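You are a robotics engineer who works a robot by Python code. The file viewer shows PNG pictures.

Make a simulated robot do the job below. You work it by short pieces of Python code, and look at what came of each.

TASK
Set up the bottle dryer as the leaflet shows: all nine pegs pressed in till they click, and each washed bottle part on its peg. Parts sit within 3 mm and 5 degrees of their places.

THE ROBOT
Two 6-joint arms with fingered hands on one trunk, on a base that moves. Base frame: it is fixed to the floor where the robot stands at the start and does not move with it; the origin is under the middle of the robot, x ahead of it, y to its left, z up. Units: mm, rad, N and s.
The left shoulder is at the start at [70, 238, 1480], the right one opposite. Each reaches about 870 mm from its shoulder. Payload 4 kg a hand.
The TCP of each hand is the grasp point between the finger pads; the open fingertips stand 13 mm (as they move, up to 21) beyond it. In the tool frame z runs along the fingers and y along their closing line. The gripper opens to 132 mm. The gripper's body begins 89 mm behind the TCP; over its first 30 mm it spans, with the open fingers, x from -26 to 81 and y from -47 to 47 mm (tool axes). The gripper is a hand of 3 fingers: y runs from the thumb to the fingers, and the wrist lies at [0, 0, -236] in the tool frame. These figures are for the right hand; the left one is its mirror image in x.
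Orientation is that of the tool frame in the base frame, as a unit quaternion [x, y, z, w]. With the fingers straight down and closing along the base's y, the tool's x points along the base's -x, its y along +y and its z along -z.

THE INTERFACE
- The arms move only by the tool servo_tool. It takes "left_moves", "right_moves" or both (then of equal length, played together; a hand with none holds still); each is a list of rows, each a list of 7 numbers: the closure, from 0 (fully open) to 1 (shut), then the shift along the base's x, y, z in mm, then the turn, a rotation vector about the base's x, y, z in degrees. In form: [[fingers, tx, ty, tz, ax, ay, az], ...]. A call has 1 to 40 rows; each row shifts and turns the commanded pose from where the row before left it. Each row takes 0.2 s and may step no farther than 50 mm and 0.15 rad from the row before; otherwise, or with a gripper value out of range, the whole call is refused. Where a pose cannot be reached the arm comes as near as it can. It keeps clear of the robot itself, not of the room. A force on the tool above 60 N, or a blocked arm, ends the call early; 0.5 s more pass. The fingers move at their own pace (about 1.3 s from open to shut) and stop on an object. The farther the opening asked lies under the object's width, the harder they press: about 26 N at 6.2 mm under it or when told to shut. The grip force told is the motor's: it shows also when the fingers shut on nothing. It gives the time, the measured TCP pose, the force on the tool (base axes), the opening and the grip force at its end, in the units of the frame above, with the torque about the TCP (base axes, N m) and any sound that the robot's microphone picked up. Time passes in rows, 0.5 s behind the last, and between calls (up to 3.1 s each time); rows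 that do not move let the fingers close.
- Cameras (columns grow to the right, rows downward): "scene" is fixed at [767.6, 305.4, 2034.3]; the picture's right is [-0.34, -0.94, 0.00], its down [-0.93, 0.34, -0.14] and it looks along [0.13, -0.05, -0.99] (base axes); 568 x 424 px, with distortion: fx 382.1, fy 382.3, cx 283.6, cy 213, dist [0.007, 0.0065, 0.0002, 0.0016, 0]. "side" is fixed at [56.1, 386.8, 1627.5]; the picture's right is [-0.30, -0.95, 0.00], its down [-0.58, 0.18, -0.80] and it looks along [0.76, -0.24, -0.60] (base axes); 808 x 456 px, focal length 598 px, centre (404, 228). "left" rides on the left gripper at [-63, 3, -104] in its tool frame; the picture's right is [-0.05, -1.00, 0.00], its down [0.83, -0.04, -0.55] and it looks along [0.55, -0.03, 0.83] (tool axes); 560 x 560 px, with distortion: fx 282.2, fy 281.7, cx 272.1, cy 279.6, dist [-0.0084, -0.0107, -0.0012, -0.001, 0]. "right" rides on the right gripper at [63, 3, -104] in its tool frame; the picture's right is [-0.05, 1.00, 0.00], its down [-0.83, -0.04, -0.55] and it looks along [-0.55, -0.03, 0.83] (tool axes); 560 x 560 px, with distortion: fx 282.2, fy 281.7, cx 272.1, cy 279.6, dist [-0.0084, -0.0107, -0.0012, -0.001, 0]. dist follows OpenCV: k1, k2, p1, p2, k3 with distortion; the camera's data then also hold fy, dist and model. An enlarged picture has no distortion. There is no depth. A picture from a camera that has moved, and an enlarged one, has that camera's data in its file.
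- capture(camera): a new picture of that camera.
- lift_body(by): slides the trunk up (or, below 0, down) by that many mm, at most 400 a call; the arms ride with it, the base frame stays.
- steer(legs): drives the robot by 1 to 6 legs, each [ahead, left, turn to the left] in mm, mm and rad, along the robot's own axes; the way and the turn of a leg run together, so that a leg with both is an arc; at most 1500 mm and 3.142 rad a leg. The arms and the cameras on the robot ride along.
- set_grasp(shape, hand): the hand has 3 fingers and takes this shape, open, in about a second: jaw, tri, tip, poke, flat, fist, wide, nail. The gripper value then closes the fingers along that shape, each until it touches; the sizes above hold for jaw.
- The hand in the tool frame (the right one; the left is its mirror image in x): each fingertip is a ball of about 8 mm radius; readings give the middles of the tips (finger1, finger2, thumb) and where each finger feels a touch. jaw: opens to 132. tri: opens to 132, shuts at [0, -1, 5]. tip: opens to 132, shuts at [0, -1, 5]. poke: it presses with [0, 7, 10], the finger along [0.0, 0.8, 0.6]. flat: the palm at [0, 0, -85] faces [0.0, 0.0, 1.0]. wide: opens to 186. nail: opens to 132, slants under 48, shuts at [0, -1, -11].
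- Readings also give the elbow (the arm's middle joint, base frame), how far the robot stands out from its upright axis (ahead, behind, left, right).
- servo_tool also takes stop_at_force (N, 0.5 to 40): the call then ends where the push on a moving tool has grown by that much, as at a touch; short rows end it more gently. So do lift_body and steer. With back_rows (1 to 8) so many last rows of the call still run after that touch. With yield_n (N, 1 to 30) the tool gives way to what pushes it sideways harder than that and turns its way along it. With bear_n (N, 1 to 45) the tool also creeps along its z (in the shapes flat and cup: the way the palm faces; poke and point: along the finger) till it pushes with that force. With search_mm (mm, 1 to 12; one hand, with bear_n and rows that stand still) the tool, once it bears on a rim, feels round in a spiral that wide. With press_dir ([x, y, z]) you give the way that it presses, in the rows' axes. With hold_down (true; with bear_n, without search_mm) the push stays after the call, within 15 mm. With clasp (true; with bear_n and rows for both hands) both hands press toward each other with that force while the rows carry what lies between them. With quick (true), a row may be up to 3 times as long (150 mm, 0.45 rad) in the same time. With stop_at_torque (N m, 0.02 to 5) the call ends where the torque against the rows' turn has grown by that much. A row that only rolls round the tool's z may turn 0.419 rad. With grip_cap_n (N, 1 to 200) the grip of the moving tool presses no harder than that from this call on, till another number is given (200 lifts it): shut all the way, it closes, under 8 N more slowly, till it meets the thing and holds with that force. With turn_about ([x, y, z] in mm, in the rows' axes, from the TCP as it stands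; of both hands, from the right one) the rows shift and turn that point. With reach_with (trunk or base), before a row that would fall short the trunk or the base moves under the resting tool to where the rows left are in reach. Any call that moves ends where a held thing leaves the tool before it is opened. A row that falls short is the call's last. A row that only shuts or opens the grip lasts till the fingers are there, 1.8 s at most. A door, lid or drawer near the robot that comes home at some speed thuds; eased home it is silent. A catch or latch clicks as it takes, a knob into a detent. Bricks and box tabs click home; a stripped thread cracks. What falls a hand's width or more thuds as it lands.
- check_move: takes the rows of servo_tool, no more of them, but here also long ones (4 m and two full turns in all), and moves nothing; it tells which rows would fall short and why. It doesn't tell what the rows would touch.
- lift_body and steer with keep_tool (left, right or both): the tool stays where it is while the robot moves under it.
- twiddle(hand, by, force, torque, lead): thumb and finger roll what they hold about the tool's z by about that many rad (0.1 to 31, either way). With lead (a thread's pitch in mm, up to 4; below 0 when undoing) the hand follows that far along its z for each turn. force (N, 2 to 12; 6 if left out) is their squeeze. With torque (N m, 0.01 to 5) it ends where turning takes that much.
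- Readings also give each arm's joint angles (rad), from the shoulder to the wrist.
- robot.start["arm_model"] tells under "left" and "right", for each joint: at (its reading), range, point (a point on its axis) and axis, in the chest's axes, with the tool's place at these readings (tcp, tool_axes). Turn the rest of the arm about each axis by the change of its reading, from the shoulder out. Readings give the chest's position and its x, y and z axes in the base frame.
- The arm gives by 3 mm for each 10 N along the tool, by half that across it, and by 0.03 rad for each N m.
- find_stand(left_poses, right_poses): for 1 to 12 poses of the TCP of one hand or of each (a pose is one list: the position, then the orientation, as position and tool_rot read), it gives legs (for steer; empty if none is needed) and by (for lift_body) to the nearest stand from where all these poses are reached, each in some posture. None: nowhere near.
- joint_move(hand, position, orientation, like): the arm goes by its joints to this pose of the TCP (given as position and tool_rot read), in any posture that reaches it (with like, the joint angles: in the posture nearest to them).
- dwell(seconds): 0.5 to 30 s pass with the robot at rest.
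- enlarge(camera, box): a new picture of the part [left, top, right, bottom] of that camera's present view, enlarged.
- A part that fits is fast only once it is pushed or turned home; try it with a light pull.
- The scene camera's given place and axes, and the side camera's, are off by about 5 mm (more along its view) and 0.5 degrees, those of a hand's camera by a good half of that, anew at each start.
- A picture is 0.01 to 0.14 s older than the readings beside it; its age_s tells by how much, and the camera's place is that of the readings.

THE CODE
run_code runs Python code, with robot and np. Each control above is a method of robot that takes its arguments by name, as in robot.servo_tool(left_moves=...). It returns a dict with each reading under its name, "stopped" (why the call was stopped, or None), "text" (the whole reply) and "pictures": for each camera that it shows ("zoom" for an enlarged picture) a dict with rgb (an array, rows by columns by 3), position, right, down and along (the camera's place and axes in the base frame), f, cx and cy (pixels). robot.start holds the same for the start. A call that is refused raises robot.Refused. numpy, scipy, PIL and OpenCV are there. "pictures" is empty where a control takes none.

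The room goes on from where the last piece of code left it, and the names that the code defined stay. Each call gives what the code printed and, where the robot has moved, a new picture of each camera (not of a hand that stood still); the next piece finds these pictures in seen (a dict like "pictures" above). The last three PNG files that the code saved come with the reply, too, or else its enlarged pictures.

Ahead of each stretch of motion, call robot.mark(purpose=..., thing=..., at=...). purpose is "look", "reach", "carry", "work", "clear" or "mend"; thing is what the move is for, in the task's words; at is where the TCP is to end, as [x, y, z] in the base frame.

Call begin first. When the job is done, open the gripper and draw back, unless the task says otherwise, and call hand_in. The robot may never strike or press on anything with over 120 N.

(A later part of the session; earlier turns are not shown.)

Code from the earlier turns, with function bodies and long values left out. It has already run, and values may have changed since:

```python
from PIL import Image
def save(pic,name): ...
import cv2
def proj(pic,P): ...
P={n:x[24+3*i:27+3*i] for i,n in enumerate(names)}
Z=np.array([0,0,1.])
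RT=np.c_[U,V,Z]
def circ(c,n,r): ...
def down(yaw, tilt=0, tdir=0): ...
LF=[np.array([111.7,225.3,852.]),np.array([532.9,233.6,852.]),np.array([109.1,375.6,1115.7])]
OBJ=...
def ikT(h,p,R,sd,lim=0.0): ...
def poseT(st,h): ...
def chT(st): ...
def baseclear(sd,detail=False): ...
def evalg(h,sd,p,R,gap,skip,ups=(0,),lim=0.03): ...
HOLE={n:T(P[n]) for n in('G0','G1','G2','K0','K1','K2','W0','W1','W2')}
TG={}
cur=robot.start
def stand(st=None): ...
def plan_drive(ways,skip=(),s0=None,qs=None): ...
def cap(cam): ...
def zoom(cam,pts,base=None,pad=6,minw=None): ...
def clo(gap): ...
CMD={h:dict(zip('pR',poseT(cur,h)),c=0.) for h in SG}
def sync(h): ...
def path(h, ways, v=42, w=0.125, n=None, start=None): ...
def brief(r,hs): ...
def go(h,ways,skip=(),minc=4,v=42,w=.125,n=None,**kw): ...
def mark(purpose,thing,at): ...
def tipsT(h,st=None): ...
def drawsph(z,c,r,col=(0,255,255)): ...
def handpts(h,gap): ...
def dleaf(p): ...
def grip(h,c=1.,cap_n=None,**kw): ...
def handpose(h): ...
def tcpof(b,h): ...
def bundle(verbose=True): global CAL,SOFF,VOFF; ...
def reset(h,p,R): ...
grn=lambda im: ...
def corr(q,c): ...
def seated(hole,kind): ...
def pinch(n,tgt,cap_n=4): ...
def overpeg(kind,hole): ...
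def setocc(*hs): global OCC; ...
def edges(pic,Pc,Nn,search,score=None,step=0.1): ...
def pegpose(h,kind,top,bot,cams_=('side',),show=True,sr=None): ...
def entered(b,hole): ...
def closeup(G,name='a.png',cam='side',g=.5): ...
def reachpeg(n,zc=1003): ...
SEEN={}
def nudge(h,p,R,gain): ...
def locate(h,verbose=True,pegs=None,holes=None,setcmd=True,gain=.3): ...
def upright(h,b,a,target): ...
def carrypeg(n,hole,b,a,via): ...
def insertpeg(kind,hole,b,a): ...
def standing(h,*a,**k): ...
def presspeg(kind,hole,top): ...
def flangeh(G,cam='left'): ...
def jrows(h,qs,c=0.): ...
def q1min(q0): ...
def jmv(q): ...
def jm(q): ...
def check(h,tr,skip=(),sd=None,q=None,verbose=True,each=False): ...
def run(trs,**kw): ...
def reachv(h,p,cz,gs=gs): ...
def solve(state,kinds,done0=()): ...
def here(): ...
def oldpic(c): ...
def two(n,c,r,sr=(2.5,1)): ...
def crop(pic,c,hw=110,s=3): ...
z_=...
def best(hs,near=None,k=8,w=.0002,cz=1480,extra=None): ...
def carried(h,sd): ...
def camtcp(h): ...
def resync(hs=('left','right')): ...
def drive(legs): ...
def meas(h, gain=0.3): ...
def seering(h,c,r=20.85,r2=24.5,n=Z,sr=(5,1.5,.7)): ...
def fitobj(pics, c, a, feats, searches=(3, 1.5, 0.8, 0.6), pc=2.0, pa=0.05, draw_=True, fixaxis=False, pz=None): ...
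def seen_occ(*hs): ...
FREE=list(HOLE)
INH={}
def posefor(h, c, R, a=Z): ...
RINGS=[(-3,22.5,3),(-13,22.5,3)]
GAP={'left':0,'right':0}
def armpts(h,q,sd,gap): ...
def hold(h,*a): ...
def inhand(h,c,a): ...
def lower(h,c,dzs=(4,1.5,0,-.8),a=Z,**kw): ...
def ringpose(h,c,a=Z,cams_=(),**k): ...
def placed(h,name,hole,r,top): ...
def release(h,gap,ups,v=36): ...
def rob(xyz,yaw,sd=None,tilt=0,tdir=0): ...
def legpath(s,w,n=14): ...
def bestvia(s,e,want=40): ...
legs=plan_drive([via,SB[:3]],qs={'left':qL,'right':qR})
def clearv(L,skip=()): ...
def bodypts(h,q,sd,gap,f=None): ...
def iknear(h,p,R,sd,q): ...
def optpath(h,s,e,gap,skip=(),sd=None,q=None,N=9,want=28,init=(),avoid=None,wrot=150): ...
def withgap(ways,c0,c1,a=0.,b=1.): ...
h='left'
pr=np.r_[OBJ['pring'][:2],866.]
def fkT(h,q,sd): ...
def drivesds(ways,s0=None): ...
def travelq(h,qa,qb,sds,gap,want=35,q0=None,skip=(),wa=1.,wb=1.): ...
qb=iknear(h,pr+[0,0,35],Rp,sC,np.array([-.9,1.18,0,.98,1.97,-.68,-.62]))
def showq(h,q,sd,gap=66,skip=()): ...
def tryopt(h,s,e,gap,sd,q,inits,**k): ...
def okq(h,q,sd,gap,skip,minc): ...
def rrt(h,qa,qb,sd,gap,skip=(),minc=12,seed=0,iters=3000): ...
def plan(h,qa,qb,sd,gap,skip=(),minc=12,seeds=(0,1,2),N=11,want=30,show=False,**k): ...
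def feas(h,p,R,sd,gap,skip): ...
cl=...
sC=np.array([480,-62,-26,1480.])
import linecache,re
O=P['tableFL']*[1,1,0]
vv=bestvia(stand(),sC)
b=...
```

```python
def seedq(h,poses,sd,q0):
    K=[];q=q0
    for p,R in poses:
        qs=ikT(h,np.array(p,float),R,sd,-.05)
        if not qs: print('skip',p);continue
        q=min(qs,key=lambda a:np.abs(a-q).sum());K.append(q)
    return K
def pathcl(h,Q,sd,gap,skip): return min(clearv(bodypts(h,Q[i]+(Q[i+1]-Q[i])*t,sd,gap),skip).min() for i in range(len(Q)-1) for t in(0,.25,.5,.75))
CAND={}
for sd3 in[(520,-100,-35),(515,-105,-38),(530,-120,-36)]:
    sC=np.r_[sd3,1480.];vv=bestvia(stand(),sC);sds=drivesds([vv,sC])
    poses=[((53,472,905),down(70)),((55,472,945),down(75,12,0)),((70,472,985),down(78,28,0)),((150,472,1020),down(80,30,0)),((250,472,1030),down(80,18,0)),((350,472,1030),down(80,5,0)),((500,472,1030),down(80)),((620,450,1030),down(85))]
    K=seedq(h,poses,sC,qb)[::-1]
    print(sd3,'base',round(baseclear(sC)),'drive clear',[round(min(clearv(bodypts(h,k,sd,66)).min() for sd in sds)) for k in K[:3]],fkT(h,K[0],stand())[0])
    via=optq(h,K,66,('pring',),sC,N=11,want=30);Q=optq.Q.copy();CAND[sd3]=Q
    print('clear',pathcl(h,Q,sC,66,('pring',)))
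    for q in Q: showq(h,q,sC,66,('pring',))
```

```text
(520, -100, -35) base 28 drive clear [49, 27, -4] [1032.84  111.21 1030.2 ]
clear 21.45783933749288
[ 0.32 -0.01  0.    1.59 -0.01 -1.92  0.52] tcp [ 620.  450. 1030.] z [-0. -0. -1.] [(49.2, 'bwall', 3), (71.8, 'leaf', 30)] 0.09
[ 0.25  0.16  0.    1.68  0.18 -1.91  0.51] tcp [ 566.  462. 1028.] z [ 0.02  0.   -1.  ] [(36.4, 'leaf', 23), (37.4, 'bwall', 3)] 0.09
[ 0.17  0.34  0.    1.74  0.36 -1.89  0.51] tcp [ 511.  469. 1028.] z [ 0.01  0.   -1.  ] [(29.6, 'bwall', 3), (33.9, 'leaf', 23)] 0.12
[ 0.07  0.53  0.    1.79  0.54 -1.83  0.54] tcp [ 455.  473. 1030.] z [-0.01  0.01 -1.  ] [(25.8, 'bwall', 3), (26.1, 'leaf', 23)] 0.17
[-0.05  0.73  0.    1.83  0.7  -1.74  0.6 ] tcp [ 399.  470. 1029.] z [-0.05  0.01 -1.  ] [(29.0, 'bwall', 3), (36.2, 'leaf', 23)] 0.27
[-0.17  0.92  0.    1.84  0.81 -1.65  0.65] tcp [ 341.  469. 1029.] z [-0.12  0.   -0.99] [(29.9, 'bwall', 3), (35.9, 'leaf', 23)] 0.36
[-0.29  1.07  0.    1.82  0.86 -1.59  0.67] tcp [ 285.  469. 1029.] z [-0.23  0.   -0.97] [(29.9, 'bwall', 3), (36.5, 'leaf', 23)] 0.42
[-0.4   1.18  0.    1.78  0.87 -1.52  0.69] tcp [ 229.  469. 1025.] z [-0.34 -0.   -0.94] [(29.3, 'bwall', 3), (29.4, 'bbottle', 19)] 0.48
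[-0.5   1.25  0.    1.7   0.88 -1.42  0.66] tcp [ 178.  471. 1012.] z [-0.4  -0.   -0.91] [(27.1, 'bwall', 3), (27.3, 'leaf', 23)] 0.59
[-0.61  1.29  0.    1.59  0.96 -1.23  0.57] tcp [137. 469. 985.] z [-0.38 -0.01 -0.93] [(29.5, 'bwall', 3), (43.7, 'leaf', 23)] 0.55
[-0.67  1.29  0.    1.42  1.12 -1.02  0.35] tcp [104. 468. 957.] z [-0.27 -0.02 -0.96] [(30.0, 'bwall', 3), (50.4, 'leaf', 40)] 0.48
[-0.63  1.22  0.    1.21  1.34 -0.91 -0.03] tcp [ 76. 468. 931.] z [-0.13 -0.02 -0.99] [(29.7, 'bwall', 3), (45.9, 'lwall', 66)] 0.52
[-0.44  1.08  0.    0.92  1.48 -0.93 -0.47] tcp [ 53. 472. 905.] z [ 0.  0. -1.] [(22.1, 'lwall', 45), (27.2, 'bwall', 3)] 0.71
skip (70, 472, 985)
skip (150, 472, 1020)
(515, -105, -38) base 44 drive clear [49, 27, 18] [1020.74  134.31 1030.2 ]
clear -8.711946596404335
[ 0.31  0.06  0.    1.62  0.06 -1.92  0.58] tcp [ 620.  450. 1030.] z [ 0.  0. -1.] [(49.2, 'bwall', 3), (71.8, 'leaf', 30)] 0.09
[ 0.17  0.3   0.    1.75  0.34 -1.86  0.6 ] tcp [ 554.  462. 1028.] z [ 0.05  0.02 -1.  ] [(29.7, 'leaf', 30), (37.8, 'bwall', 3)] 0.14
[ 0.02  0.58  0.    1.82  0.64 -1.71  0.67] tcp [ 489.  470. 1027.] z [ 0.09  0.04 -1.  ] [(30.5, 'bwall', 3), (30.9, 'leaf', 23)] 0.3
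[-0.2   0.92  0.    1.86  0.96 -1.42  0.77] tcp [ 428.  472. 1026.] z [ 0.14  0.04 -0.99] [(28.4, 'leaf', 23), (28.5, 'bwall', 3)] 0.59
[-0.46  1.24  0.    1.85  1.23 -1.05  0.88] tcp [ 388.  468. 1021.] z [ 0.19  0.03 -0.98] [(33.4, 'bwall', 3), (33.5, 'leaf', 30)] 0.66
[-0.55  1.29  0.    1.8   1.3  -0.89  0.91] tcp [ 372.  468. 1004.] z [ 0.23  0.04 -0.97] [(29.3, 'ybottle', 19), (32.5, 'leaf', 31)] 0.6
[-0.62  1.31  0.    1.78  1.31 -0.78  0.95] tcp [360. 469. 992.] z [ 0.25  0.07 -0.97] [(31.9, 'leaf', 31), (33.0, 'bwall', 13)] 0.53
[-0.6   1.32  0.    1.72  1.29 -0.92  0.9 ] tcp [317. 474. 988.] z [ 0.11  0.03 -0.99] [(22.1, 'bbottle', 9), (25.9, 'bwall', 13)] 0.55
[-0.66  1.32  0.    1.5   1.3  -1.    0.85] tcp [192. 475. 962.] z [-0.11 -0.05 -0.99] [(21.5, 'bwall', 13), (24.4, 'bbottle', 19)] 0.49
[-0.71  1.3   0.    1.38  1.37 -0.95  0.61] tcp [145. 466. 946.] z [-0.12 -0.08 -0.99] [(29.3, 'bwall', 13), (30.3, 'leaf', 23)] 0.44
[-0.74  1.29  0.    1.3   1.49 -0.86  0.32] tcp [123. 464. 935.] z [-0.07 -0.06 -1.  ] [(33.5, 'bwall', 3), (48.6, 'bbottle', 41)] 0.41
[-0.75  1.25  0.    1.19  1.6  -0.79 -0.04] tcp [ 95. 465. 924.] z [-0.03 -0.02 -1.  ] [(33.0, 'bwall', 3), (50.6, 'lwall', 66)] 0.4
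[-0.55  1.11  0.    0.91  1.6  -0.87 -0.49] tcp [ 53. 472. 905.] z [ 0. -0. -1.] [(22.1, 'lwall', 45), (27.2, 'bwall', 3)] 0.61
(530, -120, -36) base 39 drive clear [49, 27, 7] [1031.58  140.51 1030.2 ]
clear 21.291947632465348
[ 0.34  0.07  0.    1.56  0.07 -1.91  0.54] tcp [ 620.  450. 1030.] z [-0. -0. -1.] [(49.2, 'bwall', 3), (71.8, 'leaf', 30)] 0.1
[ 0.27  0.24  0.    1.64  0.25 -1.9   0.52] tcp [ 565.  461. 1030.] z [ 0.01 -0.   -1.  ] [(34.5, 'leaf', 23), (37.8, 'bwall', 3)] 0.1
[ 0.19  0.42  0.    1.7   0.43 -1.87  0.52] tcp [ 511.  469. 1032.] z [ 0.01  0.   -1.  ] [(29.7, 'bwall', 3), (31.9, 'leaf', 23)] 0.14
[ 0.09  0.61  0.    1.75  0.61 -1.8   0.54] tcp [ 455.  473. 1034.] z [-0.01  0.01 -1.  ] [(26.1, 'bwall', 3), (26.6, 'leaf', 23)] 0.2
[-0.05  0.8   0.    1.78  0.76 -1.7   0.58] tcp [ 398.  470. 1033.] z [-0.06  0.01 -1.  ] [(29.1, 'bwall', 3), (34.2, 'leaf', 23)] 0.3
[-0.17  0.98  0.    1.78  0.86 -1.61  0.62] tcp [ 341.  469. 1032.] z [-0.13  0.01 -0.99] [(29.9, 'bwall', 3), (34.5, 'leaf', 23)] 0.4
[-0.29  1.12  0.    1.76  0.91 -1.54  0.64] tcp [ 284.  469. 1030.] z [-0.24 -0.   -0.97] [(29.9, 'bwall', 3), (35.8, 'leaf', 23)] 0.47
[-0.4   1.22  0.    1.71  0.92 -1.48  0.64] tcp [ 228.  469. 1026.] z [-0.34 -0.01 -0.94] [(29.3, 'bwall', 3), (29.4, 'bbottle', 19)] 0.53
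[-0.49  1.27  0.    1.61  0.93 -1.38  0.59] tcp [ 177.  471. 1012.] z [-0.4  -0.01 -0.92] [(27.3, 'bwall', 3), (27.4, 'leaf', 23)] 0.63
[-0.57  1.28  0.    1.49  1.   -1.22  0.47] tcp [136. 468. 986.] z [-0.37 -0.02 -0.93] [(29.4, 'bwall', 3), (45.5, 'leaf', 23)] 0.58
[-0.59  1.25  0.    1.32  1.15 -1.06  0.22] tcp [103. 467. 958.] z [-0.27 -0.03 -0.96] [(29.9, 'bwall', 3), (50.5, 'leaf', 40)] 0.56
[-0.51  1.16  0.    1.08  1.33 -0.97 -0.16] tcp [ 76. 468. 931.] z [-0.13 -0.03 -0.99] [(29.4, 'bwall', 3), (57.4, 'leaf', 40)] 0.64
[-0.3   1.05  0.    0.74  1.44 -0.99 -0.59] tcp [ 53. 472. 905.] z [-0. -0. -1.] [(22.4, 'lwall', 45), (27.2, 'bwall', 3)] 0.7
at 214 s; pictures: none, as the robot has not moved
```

```python
sC=np.array([530,-120,-36,1480.]);vv=bestvia(stand(),sC);print(vv);sds=drivesds([vv,sC])
qt=iknear(h,np.array([635,410,1022.]),down(84,6,-126),sC,CAND[(530,-120,-36)][0]);showq(h,qt,sC)
print('drive clear',min(clearv(bodypts(h,qt,sd,66)).min() for sd in sds))
pt,Rt=fkT(h,qt,chT(cur));print(pt)
GAP[h]=42;p0=CMD[h]['p']
tr=release(h,62,[(np.r_[p0[:2],920],None,None),(np.r_[p0[:2]+[8,2],965],None,None),((p0+pt)/2*[1,1,0]+[0,0,1008],None,None),(pt,Rt,clo(66))],v=42)
cl,jm=check(h,tr,('yring','W2'));print(check(h,tr[5:],('yring',),q=None,verbose=False))
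legs=plan_drive([vv,sC],qs={'left':qt,'right':np.array(cur['right_joint angles'])});print(legs)
assert cl>-1 and jm>.05
```

```text
[ 532.3  -124.01  -48.96]
[ 0.19 -0.04  0.    1.74 -0.04 -1.83  0.52] tcp [ 635.  410. 1022.] z [ 0.06  0.08 -0.99] [(59.3, 'leaf', 42), (93.1, 'bwall', 3)] 0.12
drive clear 57.183581623096075
[1015.05  101.53 1022.29]
left 12 rows; clearance (21.4, 'K2', 5, 2) joint margin (0.07, 'j5', 8) max dq 0.16 q end [ 0.19 -0.04  0.    1.74 -0.04 -1.83  0.52]
Traceback (most recent call last):
  File "code118", line 7, in <module>
    cl,jm=check(h,tr,('yring','W2'));print(check(h,tr[5:],('yring',),q=None,verbose=False))
                                           ~~~~~^^^^^^^^^^^^^^^^^^^^^^^^^^^^^^^^^^^^^^^^^^
  File "code74", line 9, in check
    qs=ikT(h,s['p'],s['R'],sd,-.6)
  File "code8", line 85, in ikT
    return ik(h,cR.T@(np.array(p,float)-cp),cR.T@R,lim)
  File "code8", line 31, in ik
    if jm(q)>=lim: out.append(q)
       ~~^^^
TypeError: 'float' object is not callable
at 214 s; pictures: none, as the robot has not moved
```

```python
import ast,types
defs={}
for i in range(1,119):
    L=''.join(linecache.getlines('code%d'%i))
    if not L: continue
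    try: t_=ast.parse(L)
    except: continue
    for n_ in t_.body:
        if isinstance(n_,ast.FunctionDef): defs[n_.name]=(i,ast.get_source_segment(L,n_))
        elif isinstance(n_,ast.Assign) and isinstance(n_.value,ast.Lambda) and isinstance(n_.targets[0],ast.Name): defs[n_.targets[0].id]=(i,ast.get_source_segment(L,n_))
bad=[n for n in defs if not callable(globals().get(n))]
print(bad);print(defs['jm'])
exec(defs['jm'][1])
# globals that helpers read
used={}
def names_(co):
    s=set(co.co_names)
    for k in co.co_consts:
        if isinstance(k,types.CodeType): s|=names_(k)
    return s
for n,f_ in list(globals().items()):
    if isinstance(f_,types.FunctionType) and f_.__globals__ is globals():
        for m_ in names_(f_.__code__):
            if m_ in globals() and not callable(globals()[m_]) and not isinstance(globals()[m_],types.ModuleType): used.setdefault(m_,[]).append(n)
print({k:v[:4] for k,v in used.items()})
```

```text
['res', 'jm', 'g']
(74, 'def jm(q): return jmv(q).min()')
{'c_': ['proj', 'down', 'rectpts', 'reachv'], 'robot': ['mosaic', 'cap', 'zoom', 'run'], 'RT': ['T', 'B', 'poseT', 'chT'], 'O': ['T', 'B', 'ortho'], 'U': ['ortho'], 'V': ['ortho'], 'Z': ['ortho', 'lookholes', 'upright', 'closeup'], 'ARM': ['fk'], 'SG': ['fk2', 'ik', 'handpts', 'reachv'], 'E_': ['fk2', 'ik', 'reachv'], 'F_': ['fk2', 'ik', 'reachv'], 'R00': ['fk2', 'ik'], 'LW': ['fk2', 'ik', 'reachv'], 'GAP': ['armpts', 'hold', 'release'], 'HELD': ['armpts', 'check', 'carrypeg', 'overpeg'], 'len_': ['dleaf', '_dl'], 'LF': ['dleaf', '_dl'], 'WU': ['clear', 'clearv'], 'WV': ['clear', 'clearv'], 'OBJ': ['clear', 'seated', 'carrypeg', '_hold'], 'CP': ['baseclear'], 'BP': ['baseclear'], 'TG': ['cover'], 'gs': ['step', 'tag', 'here', 'best'], 'HA': ['stand'], 'cur': ['stand', 'plan_drive',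 'upd', 'sync'], 'r_': ['plan_drive', 'fitcyl', 'bundle', 'path'], 'FIX': ['corr', '_locate', 'camtcp'], 'CAL': ['cap', 'zoom', 'bundle', 'oldpic'], 'SIZE': ['zoom'], 'OCC': ['edges', 'setocc'], 'OBS': ['addobs', 'bundle'], 'RH': ['lookholes', '_locate'], 'HOLE': ['lookholes', 'bundle', 'seated', 'carrypeg'], 'ims': ['lookholes'], 'cn': ['bundle'], 'VS': ['bundle'], 'PT': ['bundle'], 'EXTRA': ['bundle'], 'x': ['bundle', 'pegpose', '_locate', '_standing'], 'TIPOBS': ['bundle'], 'VOFF': ['bundle'], 'GROUPS': ['bundle'], 'CMD': ['sync', 'path', 'torows', 'brief'], 'q': ['check', 'fitobj', 'ringpose'], 'lh': ['_dl'], 'le2': ['_dl'], 'lw': ['_dl'], 'le1': ['_dl'], 'MNT': ['handpose'], 'SEEN': ['locate', 'upright', 'carrypeg', 'insertpeg'], 'NOM': ['tcpof'], 'PL': ['pegpose', 'seated', 'reachpeg', 'pinch'], 'FREE': ['seated', '_locate'], 'PEGPOS': ['seated', 'reachpeg', 'pinch', 'carrypeg'], 'RP': ['reachpeg', 'pinch'], 'YO': ['reachpeg'], 'GZ': ['reachpeg'], 'NM': ['reachpeg', 'carrypeg', 'insertpeg', 'overpeg'], 'RQ': ['overpeg', 'presspeg'], 'RNG': ['jmv', 'rrt'], 'other': ['solve'], 'col': ['solve'], 'FE': ['solve'], 'cams': ['oldpic'], 'D_': ['two'], 'S_': ['two'], 'im': ['seering'], 'RING': ['ringpose'], 'INH': ['posefor', '_hold', 'inhand'], 'Q': ['optpath', 'tryopt', 'optq', 'plan'], 'JI': ['optpath', 'travelq', 'okq', 'optq'], 'WQ': ['rrt']}
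at 214 s; pictures: none, as the robot has not moved
```

```python
PROT={n:f_ for n,f_ in globals().items() if isinstance(f_,types.FunctionType) and n not in('f','f_','res','g')}
PROT.update({n:globals()[n] for n in['O','RT','U','V','Z','SG','E_','F_','R00','LW','len_','LF','WU','WV','CP','BP','gs','HA','CAL','SIZE','RH','HOLE','lh','lw','le1','le2','MNT','NOM','RNG','JI','WQ','RING','RINGS','PT','col','other']})
def guard():
    for n,v_ in PROT.items():
        g_=globals().get(n)
        if g_ is not v_:
            if isinstance(g_,types.FunctionType): PROT[n]=g_
            else: print('restored',n);globals()[n]=v_
guard()
cl_,jm_=check(h,tr,('yring','W2'))
legs=plan_drive([vv,sC],qs={'left':qt,'right':np.array(cur['right_joint angles'])});print(legs)
assert cl_>10 and jm_>.05
mark('clear','yellow ring',pt)
run({h:tr});setocc()
placed(h,'yring','W2',25,16);FREE.remove('W2')
mark('reach','pink ring',pr)
drive(legs)
```

```text
left 12 rows; clearance (21.4, 'K2', 5, 2) joint margin (0.07, 'j5', 8) max dq 0.16 q end [ 0.19 -0.04  0.    1.74 -0.04 -1.83  0.52]
base (32, 'leg1') [ 600. -242.  -75. 1480.] arms [((59.3, 'leaf', 42), 'left'), ((161.5, 'W2', 19), 'right')]
[[-4.62670098809082, 137.57525803884832, 0.4622589821043273], [1.4089632163686832, 4.412300217221484, 0.2261809712932652]]
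left t 218.4 p [1016.42  101.99 1022.6 ] err [1.37 0.46 0.31] [-0.01  0.21  0.31] F [-0.17 -0.36  0.6 ] gap 64.9 grip 0.0 stop None
  > left joints allow a turn about the tool's z of: [3.491, -2.443]
stand [ 531.47 -119.36  -35.62 1480.5 ] stopped None
at 222 s; pictures: scene, right, left, side
```

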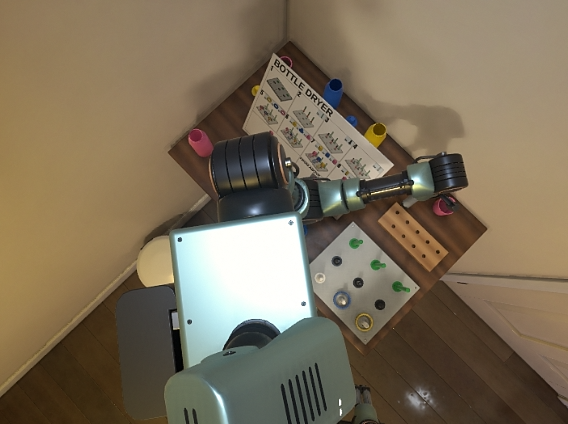

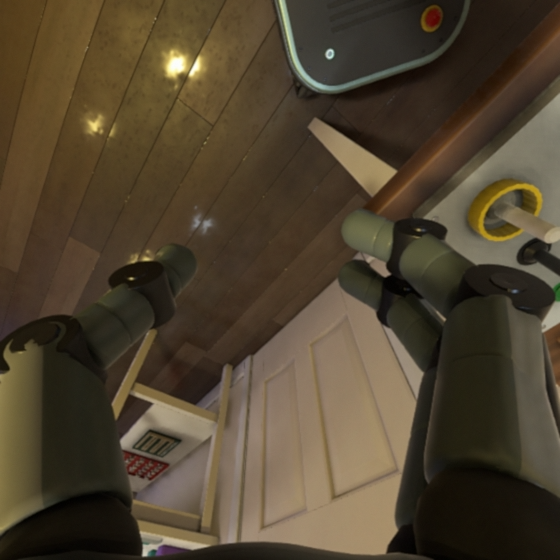

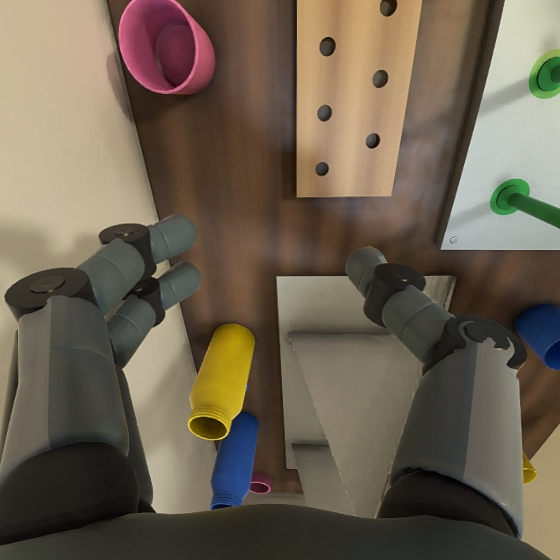

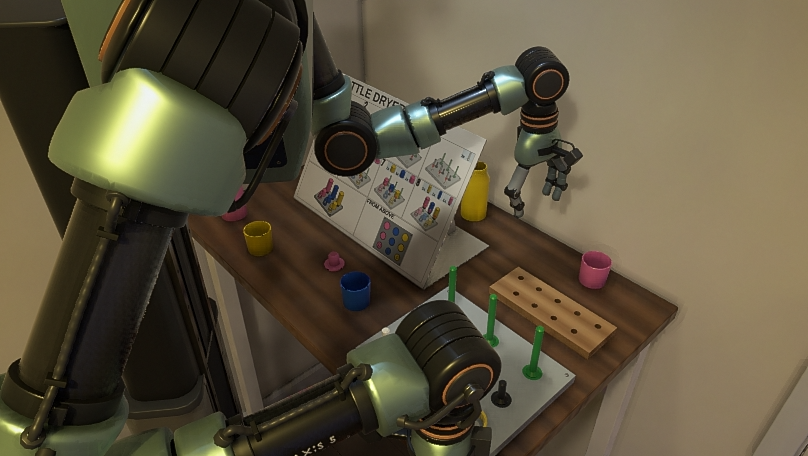

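```python
guard()
pic=cap('left');im=cv2.resize(pic['rgb'],None,fx=2,fy=2,interpolation=cv2.INTER_CUBIC)
def dr2(im,pic,Ps,col=(0,255,255),k=2):
    Ps=np.array(Ps,float);Ps=np.vstack([np.linspace(Ps[i],Ps[i+1],12) for i in range(len(Ps)-1)]);Ps=Ps[(Ps-pic['position'])@pic['along']>20]
    if len(Ps)>1: cv2.polylines(im,[np.round((proj(pic,Ps)*k+(k-1)/2)*16).astype(np.int32)],False,col,1,cv2.LINE_AA,4)
dr2(im,pic,[LF[0],LF[1],LF[1]+LF[2]-LF[0],LF[2],LF[0]])
for u0,v0 in((443,413),(195,408)): dr2(im,pic,[(u0,v0,852),(u0,v0-260*.14,1112)])
dr2(im,pic,[(0,550,851),(880,550,851)],(255,0,0))
for n_ in('ybottle','bbottle','pcap','pring'):
    o_=OBJ[n_];dr2(im,pic,circ(np.array([o_[0],o_[1],o_[3]]),Z,20 if 'bottle' in n_ else o_[2]),(255,255,255))
Image.fromarray(im).save('l.png')
sd=chT(cur);qn=np.array(cur['left_joint angles'])
qe=iknear(h,pr+[0,0,40],down(70),sd,CAND[(530,-120,-36)][-1])
via=optq(h,[qn]+list(CAND[(530,-120,-36)][2:-1])+[qe],66,('pring',),sd,N=11,want=32)
tr=path(h,via+[(pr+[0,0,40],down(70),clo(68))],v=42);check(h,tr,('pring',),each=True)
```

```text
0 [ 615.  424. 1025.] [ 0.2   0.03  0.    1.74  0.03 -1.85  0.52] (49.2, 'leaf', 42)
1 [ 587.  443. 1028.] [ 0.21  0.14  0.    1.73  0.14 -1.85  0.52] (31.0, 'leaf', 30)
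2 [ 551.  464. 1029.] [ 0.22  0.28  0.    1.7   0.29 -1.85  0.52] (28.5, 'leaf', 30)
3 [ 512.  469. 1031.] [ 0.18  0.4   0.    1.71  0.42 -1.84  0.52] (30.7, 'bwall', 3)
4 [ 472.  470. 1032.] [ 0.12  0.54  0.    1.74  0.55 -1.82  0.54] (25.2, 'leaf', 23)
5 [ 431.  469. 1032.] [ 0.04  0.67  0.    1.76  0.65 -1.78  0.55] (25.0, 'leaf', 23)
6 [ 391.  468. 1032.] [-0.04  0.79  0.    1.78  0.74 -1.72  0.58] (31.1, 'bwall', 3)
7 [ 351.  467. 1031.] [-0.13  0.92  0.    1.78  0.82 -1.66  0.61] (31.8, 'bwall', 3)
8 [ 310.  467. 1031.] [-0.21  1.03  0.    1.77  0.87 -1.6   0.63] (32.0, 'bwall', 3)
9 [ 270.  467. 1030.] [-0.3   1.12  0.    1.75  0.9  -1.55  0.64] (31.6, 'bwall', 3)
10 [ 229.  468. 1028.] [-0.38  1.21  0.    1.71  0.92 -1.49  0.64] (30.6, 'bwall', 3)
11 [ 189.  471. 1021.] [-0.45  1.26  0.    1.64  0.93 -1.42  0.61] (27.5, 'bwall', 3)
12 [ 155.  468. 1002.] [-0.54  1.29  0.    1.56  1.   -1.29  0.54] (29.4, 'bwall', 3)
13 [123. 466. 976.] [-0.59  1.28  0.    1.43  1.07 -1.14  0.38] (31.4, 'bwall', 3)
14 [ 95. 466. 950.] [-0.57  1.22  0.    1.25  1.21 -1.03  0.1 ] (31.5, 'bwall', 3)
15 [ 72. 468. 927.] [-0.47  1.14  0.    1.04  1.34 -0.98 -0.22] (30.1, 'bwall', 3)
16 [ 58. 471. 912.] [-0.35  1.07  0.    0.84  1.4  -0.99 -0.48] (27.7, 'bwall', 3)
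17 [ 53. 472. 906.] [-0.28  1.04  0.    0.74  1.42 -1.   -0.59] (22.8, 'lwall', 45)
left 18 rows; clearance (22.8, 'lwall', 45, 17) joint margin (0.15, 'j5', 1) max dq 0.33 q end [-0.28  1.04  0.    0.74  1.42 -1.   -0.59]
at 222 s; pictures: l.png
```

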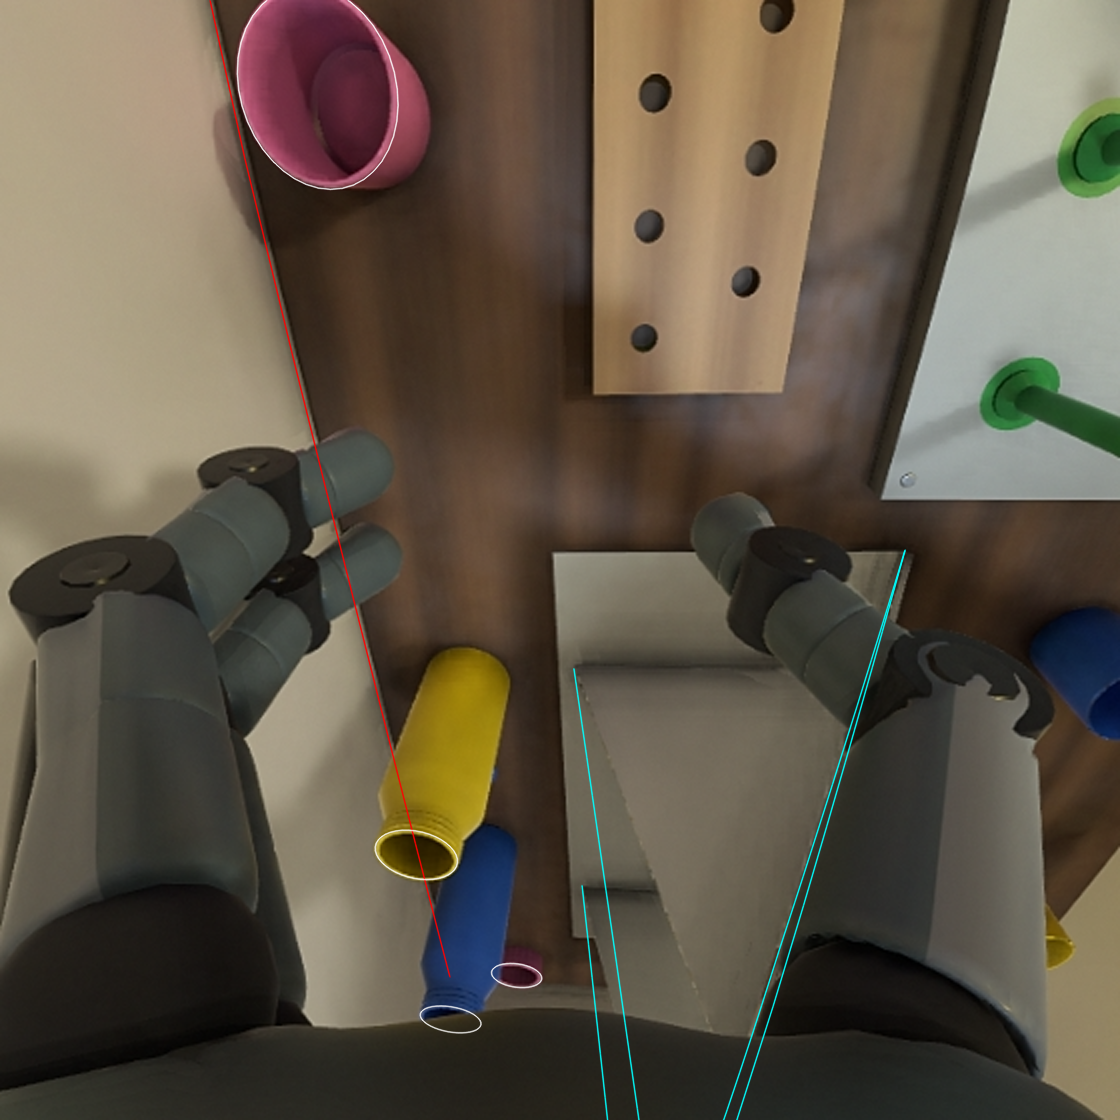

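```python
guard()
run({h:tr})
meas(h)
c,a=ringpose(h,np.r_[pr[:2],866.8],searches=(5,3,1.5,.8,.6),pc=4)
print('c-p',c-SEEN[h][0])
```

```text
left t 225.7 p [ 52.44 471.37 905.5 ] err [-1.   -0.98 -0.5 ] [-0.17 -0.42 -0.03] F [-0.78 -0.74 -0.2 ] gap 66.9 grip 0.1 stop None
  > left joints allow a turn about the tool's z of: [2.443, -3.491]
ring top [ 50.5  472.82 866.58] tilt [-0.02  0.05] (148, 160)
c-p [ -0.16   0.83 -37.33]
at 226 s; pictures: scene, left, side, a.png
```

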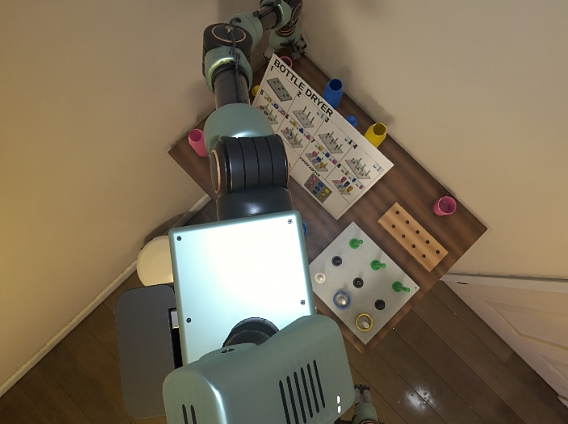

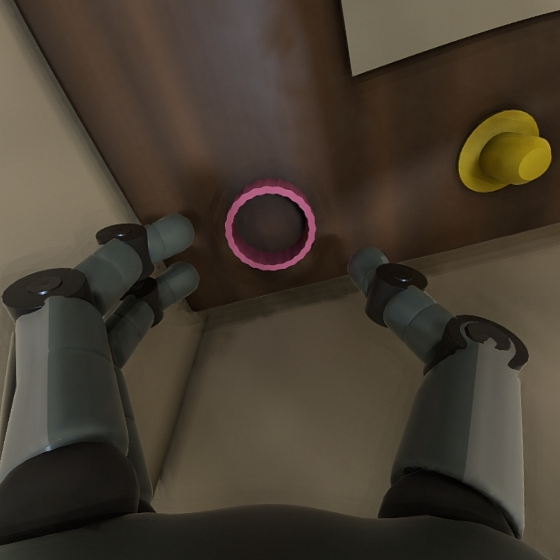

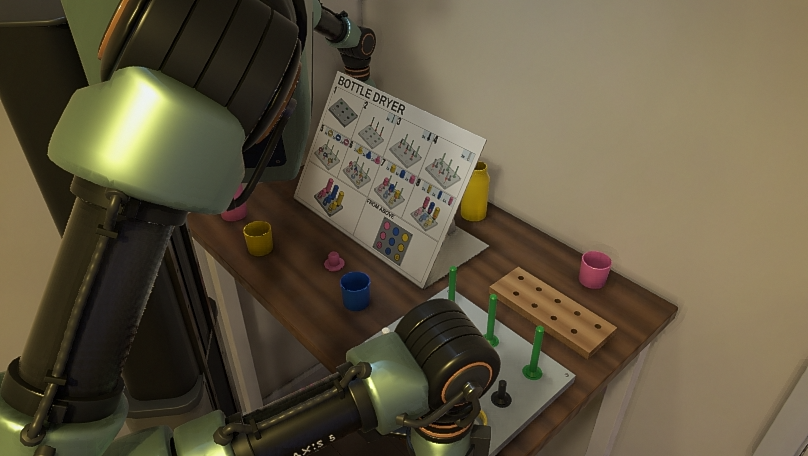

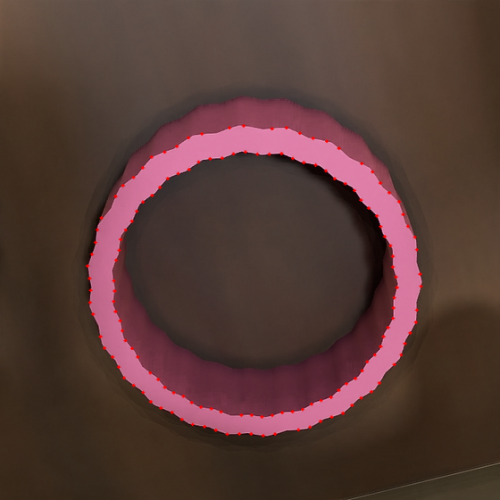

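```python
guard()
R_=down(70);tgt=CMD[h]['p']+(c-SEEN[h][0])-0.9*R_[:,1]+[0,0,-1.0];print(tgt)
go(h,[(tgt,R_,clo(66))],skip=('pring',),v=14)
meas(h)
c,a=ringpose(h,np.r_[c[:2],866.8])
d_=(c-SEEN[h][0])@SEEN[h][1];print('c-p',d_)
if np.abs(d_-[0,.9,-1]).max()<2.5:
    grip(h,1.,10);meas(h);c,a=ringpose(h,c);hold(h,'pring',c,a,RINGS);print(INH[h])
z_=zoom('left',circ(np.array([55,348,865.]),Z,30),pad=10);save(z_,'t.png')
```

```text
[ 52.41 472.14 867.28]
left 5 rows; clearance (16.7, 'leaf', 60, 4) joint margin (0.35, 'j3', 4) max dq 0.11 q end [ 0.03  0.91  0.    0.38  1.25 -0.98 -0.81]
left t 227.4 p [ 51.16 470.75 868.8 ] err [-1.25 -1.39  1.52] [-0.02 -0.36 -0.25] F [-0.53 -0.2   0.6 ] gap 66.7 grip 0.1 stop None
  > left joints allow a turn about the tool's z of: [2.269, -3.665]
ring top [ 52.44 471.81 865.73] tilt [-0.09  0.12] (153, 160)
c-p [-0.57  1.45  1.22]
left t 228.9 p [ 52.97 471.57 869.5 ] err [ 0.9  -0.14  2.04] [-0.02 -0.27 -0.2 ] F [1.24 0.53 0.4 ] gap 42.2 grip 10.8 stop None
  > left_touch: [[-9.3, 22.9, 5.2], [9.9, 24.5, 5.0], [1.4, -23.4, 3.7]]
  > left joints allow a turn about the tool's z of: [2.269, -3.665]
  tips [[-12.3, 29.4, 4.9], [11.6, 29.9, 4.7], [0.2, -29.9, 4.2]]
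ring top [ 51.84 472.8  866.28] tilt [0.17 0.06] (139, 146)
(array([ 0.18, -0.11,  1.62]), array([-0.01,  0.  , -1.  ]))
Traceback (most recent call last):
  File "code123", line 9, in <module>
    z_=zoom('left',circ(np.array([55,348,865.]),Z,30),pad=10);save(z_,'t.png')
                                                              ~~~~^^^^^^^^^^^^
  File "code1", line 6, in save
    def save(pic,name): Image.fromarray(pic['rgb']).save(name)
                                        ~~~^^^^^^^
TypeError: 'NoneType' object is not subscriptable
at 229 s; pictures: scene, left, side, a.png
```

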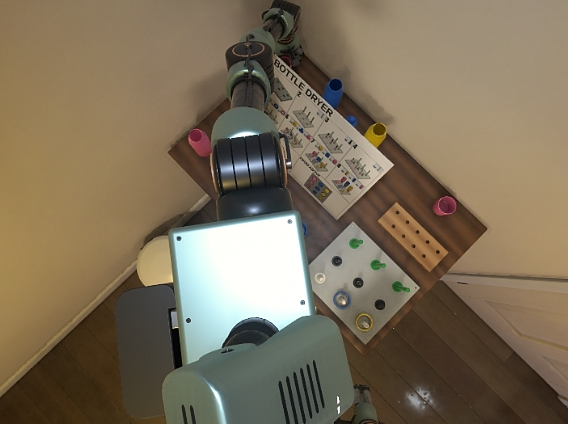

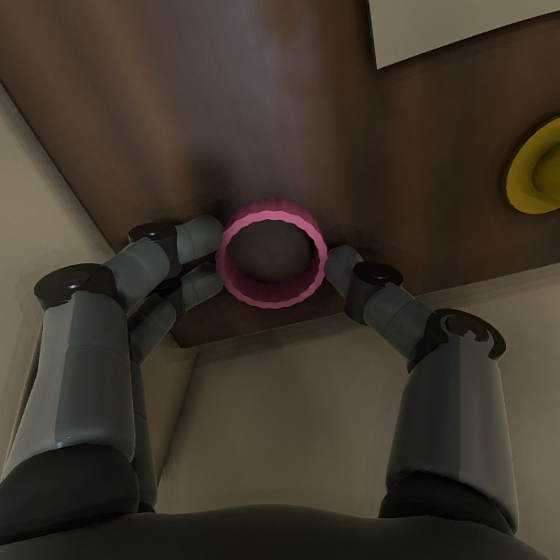

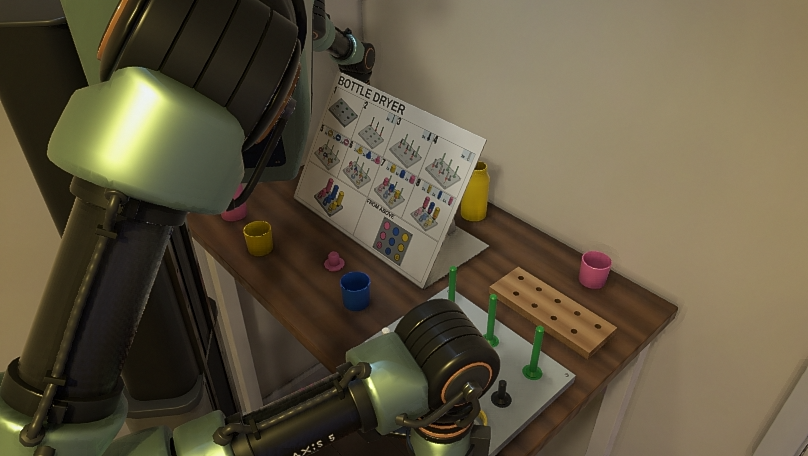

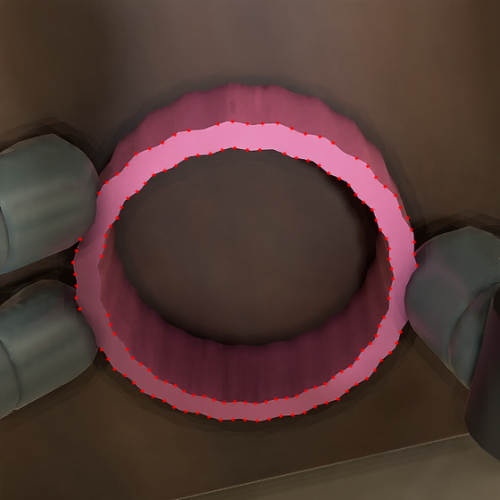

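```python
guard()
print(TG)
best([('left','W0'),('left','pteat')],near=stand(),k=10)
W=np.r_[HOLE['W0'][:2],869.]
for sd3 in[(640,-340,-30),(620,-320,-30),(620,-300,-40),(600,-280,-45),(640,-340,-40),(620,-340,-35),(600,-300,-55),(600,-280,-60)]:
    sd=np.r_[sd3,1480.]
    print(sd3,round(baseclear(sd)),[[round(jmv(q).min(),2) for q in ikT(h,p_,down(60),sd) if q[5]<0] for p_ in(W+[0,0,15],W+[0,0,100],np.array([360,155,866]),np.array([360,155,930]))])
```

```text
{'G0': (np.float64(620.6214474441949), np.float64(217.2612567970461), (945, 985)), 'K0': (np.float64(620.3908423415419), np.float64(141.0777736745314), (895, 965)), 'W0': (np.float64(620.6575849308228), np.float64(68.73379684110398), (880, 965)), 'B0': (np.float64(620.6214474441949), np.float64(217.2612567970461), (970, 1050)), 'G1': (np.float64(710.76684869934), np.float64(217.2038073634614), (945, 985)), 'K1': (np.float64(710.795302918635), np.float64(141.00236015838286), (895, 965)), 'W1': (np.float64(710.8007299969573), np.float64(68.82290146685853), (880, 965)), 'B1': (np.float64(710.76684869934), np.float64(217.2038073634614), (970, 1050)), 'G2': (np.float64(801.109743100866), np.float64(217.31161277812265), (945, 985)), 'K2': (np.float64(801.1967182717299), np.float64(140.9422829589687), (895, 965)), 'W2': (np.float64(800.9390106221302), np.float64(68.94219292868536), (880, 965)), 'B2': (np.float64(801.109743100866), np.float64(217.31161277812265), (970, 1050)), 'pring': (51, 476, (863, 900)), 'pteat': (359.5, 155, (868, 910)), 'pcap': (731.7, 493.3, (888, 930)), 'pbottle': (75, 93.6, (962, 1000)), 'bring': (308.7, 60.5, (863, 900)), 'bteat': (339.5, 494, (868, 910)), 'bcap': (473, 120, (888, 930)), 'bbottle': (247, 491.7, (962, 1000)), 'yring': (599.4, 480.5, (863, 900)), 'yteat': (52, 350, (868, 910)),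 'ycap': (218, 72.5, (888, 930)), 'ybottle': (432, 485, (962, 1000))}
[ 640. -380.  -35.] 0.23 base 29
[ 680. -340.  -30.] 0.22 base 60
[ 660. -380.  -35.] 0.24 base 45
[ 700. -340.  -30.] 0.22 base 78
[ 640. -400.  -35.] 0.23 base 40
[ 680. -360.  -30.] 0.23 base 70
[ 660. -400.  -35.] 0.25 base 57
[ 660. -360.  -35.] 0.19 base 34
[ 660. -380.  -30.] 0.21 base 63
[ 620. -420.  -35.] 0.22 base 35
(640, -340, -30) 25 [[np.float64(0.11)], [np.float64(0.09)], [np.float64(0.77)], [np.float64(0.63)]]
(620, -320, -30) -2 [[np.float64(0.01)], [], [np.float64(0.73)], [np.float64(0.6)]]
(620, -300, -40) 5 [[np.float64(0.14)], [np.float64(0.14)], [np.float64(0.36)], []]
(600, -280, -45) -19 [[np.float64(0.11)], [np.float64(0.1)], [np.float64(0.21)], []]
(640, -340, -40) 17 [[np.float64(0.3)], [np.float64(0.26)], [np.float64(0.44)], []]
(620, -340, -35) -11 [[np.float64(0.15)], [np.float64(0.14)], [np.float64(0.65)], [np.float64(0.45)]]
(600, -300, -55) -4 [[np.float64(0.37)], [np.float64(0.24)], [], []]
(600, -280, -60) 18 [[np.float64(0.39)], [np.float64(0.18)], [], []]
at 229 s; pictures: none, as the robot has not moved
```

```python
guard()
sD=np.array([680,-345,-31,1480.]);vv=bestvia(stand(),sD);print(vv);sds=drivesds([vv,sD])
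sd=chT(cur);qn=np.array(cur['left_joint angles'])
p0=CMD[h]['p'];q0_=iknear(h,p0+[0,0,30],CMD[h]['R'],sd,qn)
qt=iknear(h,np.array([610,420,1030.]),down(84,6,-126),sd,CAND[(530,-120,-36)][0])
print('drive clear',min(clearv(bodypts(h,qt,s_,44)).min() for s_ in sds),fkT(h,qt,sD)[0])
via=optq(h,[q0_]+list(CAND[(530,-120,-36)][2:-1][::-1])+[qt],44,(),sd,N=11,want=32)
pt,Rt=fkT(h,qt,sd)
tr=path(h,[(p0+[0,0,30],None,None)]+via+[(pt,Rt,None)],v=42);cl_,jm_=check(h,tr[1:],(),each=True)
legs=plan_drive([vv,sD],qs={'left':qt,'right':np.array(cur['right_joint angles'])});print(legs)
```

```text
[ 674.72 -223.21  -35.65]
drive clear 38.015821685313085 [ 719.09  199.24 1028.59]
0 [ 66. 471. 917.] [-0.38  1.09  0.    0.92  1.36 -0.99 -0.37] (30.2, 'table', 56)
1 [ 93. 468. 946.] [-0.52  1.19  0.    1.19  1.24 -1.04  0.  ] (31.6, 'bwall', 3)
2 [121. 467. 974.] [-0.56  1.27  0.    1.38  1.13 -1.15  0.29] (31.8, 'bwall', 3)
3 [ 152.  468. 1000.] [-0.53  1.29  0.    1.52  1.05 -1.28  0.48] (31.3, 'bwall', 3)
4 [ 187.  469. 1019.] [-0.46  1.27  0.    1.62  1.   -1.4   0.58] (26.4, 'bbottle', 86)
5 [ 226.  468. 1031.] [-0.38  1.23  0.    1.69  0.97 -1.48  0.62] (31.1, 'bbottle', 86)
6 [ 266.  469. 1037.] [-0.3   1.15  0.    1.75  0.93 -1.55  0.63] (32.2, 'bwall', 3)
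7 [ 306.  469. 1039.] [-0.21  1.05  0.    1.78  0.88 -1.61  0.63] (32.3, 'bwall', 3)
8 [ 347.  470. 1040.] [-0.13  0.95  0.    1.8   0.83 -1.66  0.61] (32.2, 'bwall', 3)
9 [ 387.  470. 1040.] [-0.05  0.82  0.    1.8   0.76 -1.71  0.59] (32.0, 'bwall', 3)
10 [ 427.  471. 1039.] [ 0.03  0.69  0.    1.79  0.68 -1.76  0.56] (31.5, 'bwall', 3)
11 [ 468.  472. 1038.] [ 0.11  0.56  0.    1.76  0.57 -1.81  0.54] (29.1, 'leaf', 23)
12 [ 508.  471. 1036.] [ 0.17  0.43  0.    1.72  0.45 -1.84  0.52] (31.9, 'bwall', 3)
13 [ 548.  464. 1035.] [ 0.22  0.29  0.    1.7   0.32 -1.87  0.52] (27.5, 'leaf', 22)
14 [ 583.  445. 1034.] [ 0.23  0.16  0.    1.72  0.17 -1.88  0.53] (32.4, 'leaf', 30)
15 [ 603.  428. 1031.] [ 0.2   0.07  0.    1.76  0.07 -1.86  0.53] (40.6, 'leaf', 30)
16 [ 610.  420. 1030.] [ 0.18  0.03  0.    1.77  0.03 -1.85  0.52] (45.0, 'leaf', 42)
left 17 rows; clearance (26.4, 'bbottle', 86, 4) joint margin (0.13, 'j5', 14) max dq 0.46 q end [ 0.18  0.03  0.    1.77  0.03 -1.85  0.52]
base (39, 'leg1') [ 531. -119.  -36. 1482.] arms [((43.7, 'G1', 29), 'left'), ((160.7, 'W2', 19), 'right')]
[[-0.8426374712003354, -176.9130461259765, -0.0003730993346458855], [-98.89623452277081, -71.33728614301576, 0.0810795153319548]]
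at 229 s; pictures: none, as the robot has not moved
```

```python
guard()
p1,R1=posefor(h,W+[0,0,24],down(55))
mark('carry','pink ring',p1-[0,0,8])
run({h:tr})
assert cur['left_finger_gap']>38
drive(legs)
setocc(h);locate(h,gain=.3)
ct,at=INH[h];c,a=ringpose(h,SEEN[h][0]+SEEN[h][1]@ct,SEEN[h][1]@at);inhand(h,c,a);print(INH[h])
for yaw in(40,50,60,70,130):
    p1,R1=posefor(h,W+[0,0,16],down(yaw));print(yaw,evalg(h,stand(),p1,R1,62,('W0',)))
print(np.degrees(np.arctan2(CMD[h]['R'][1,1],CMD[h]['R'][0,1])))
```

```text
left t 233.8 p [ 610.27  419.92 1030.1 ] err [ 0.28 -0.11  0.15] [-0.32  0.14 -0.07] F [ 0.41 -0.08 -0.4 ] gap 41.2 grip 10.2 stop None
  > left_touch: [[-9.0, 23.2, 4.4], [10.7, 23.3, 5.5], [0.3, -22.7, 4.2]]
  > left joints allow a turn about the tool's z of: [3.491, -2.443]
  > left_touch: [[-9.1, 22.7, 5.3], [11.2, 23.8, 5.7], [1.7, -23.3, 3.8]]
stand [ 680.24 -343.54  -30.93 1478.9 ] stopped None
locate ['G0', 'G1', 'G2', 'K1', 'K2'] read [ 714.05  198.95 1030.58] seen [ 714.47  197.82 1030.69] cmd [ 714.88  199.07 1030.79] rms 0.34
ring top [ 713.72  198.6  1029.26] tilt [-2.76 -4.46] (119, 132)
(array([0.84, 0.64, 1.45]), array([-0.  ,  0.01, -1.  ]))
40 19.93575725337326
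50 18.883180676441036
60 11.813172799929209
70 7.135738574286631
130 18.204521665982742
88.60415537928323
at 237 s; pictures: scene, right, left, side, a.png
```

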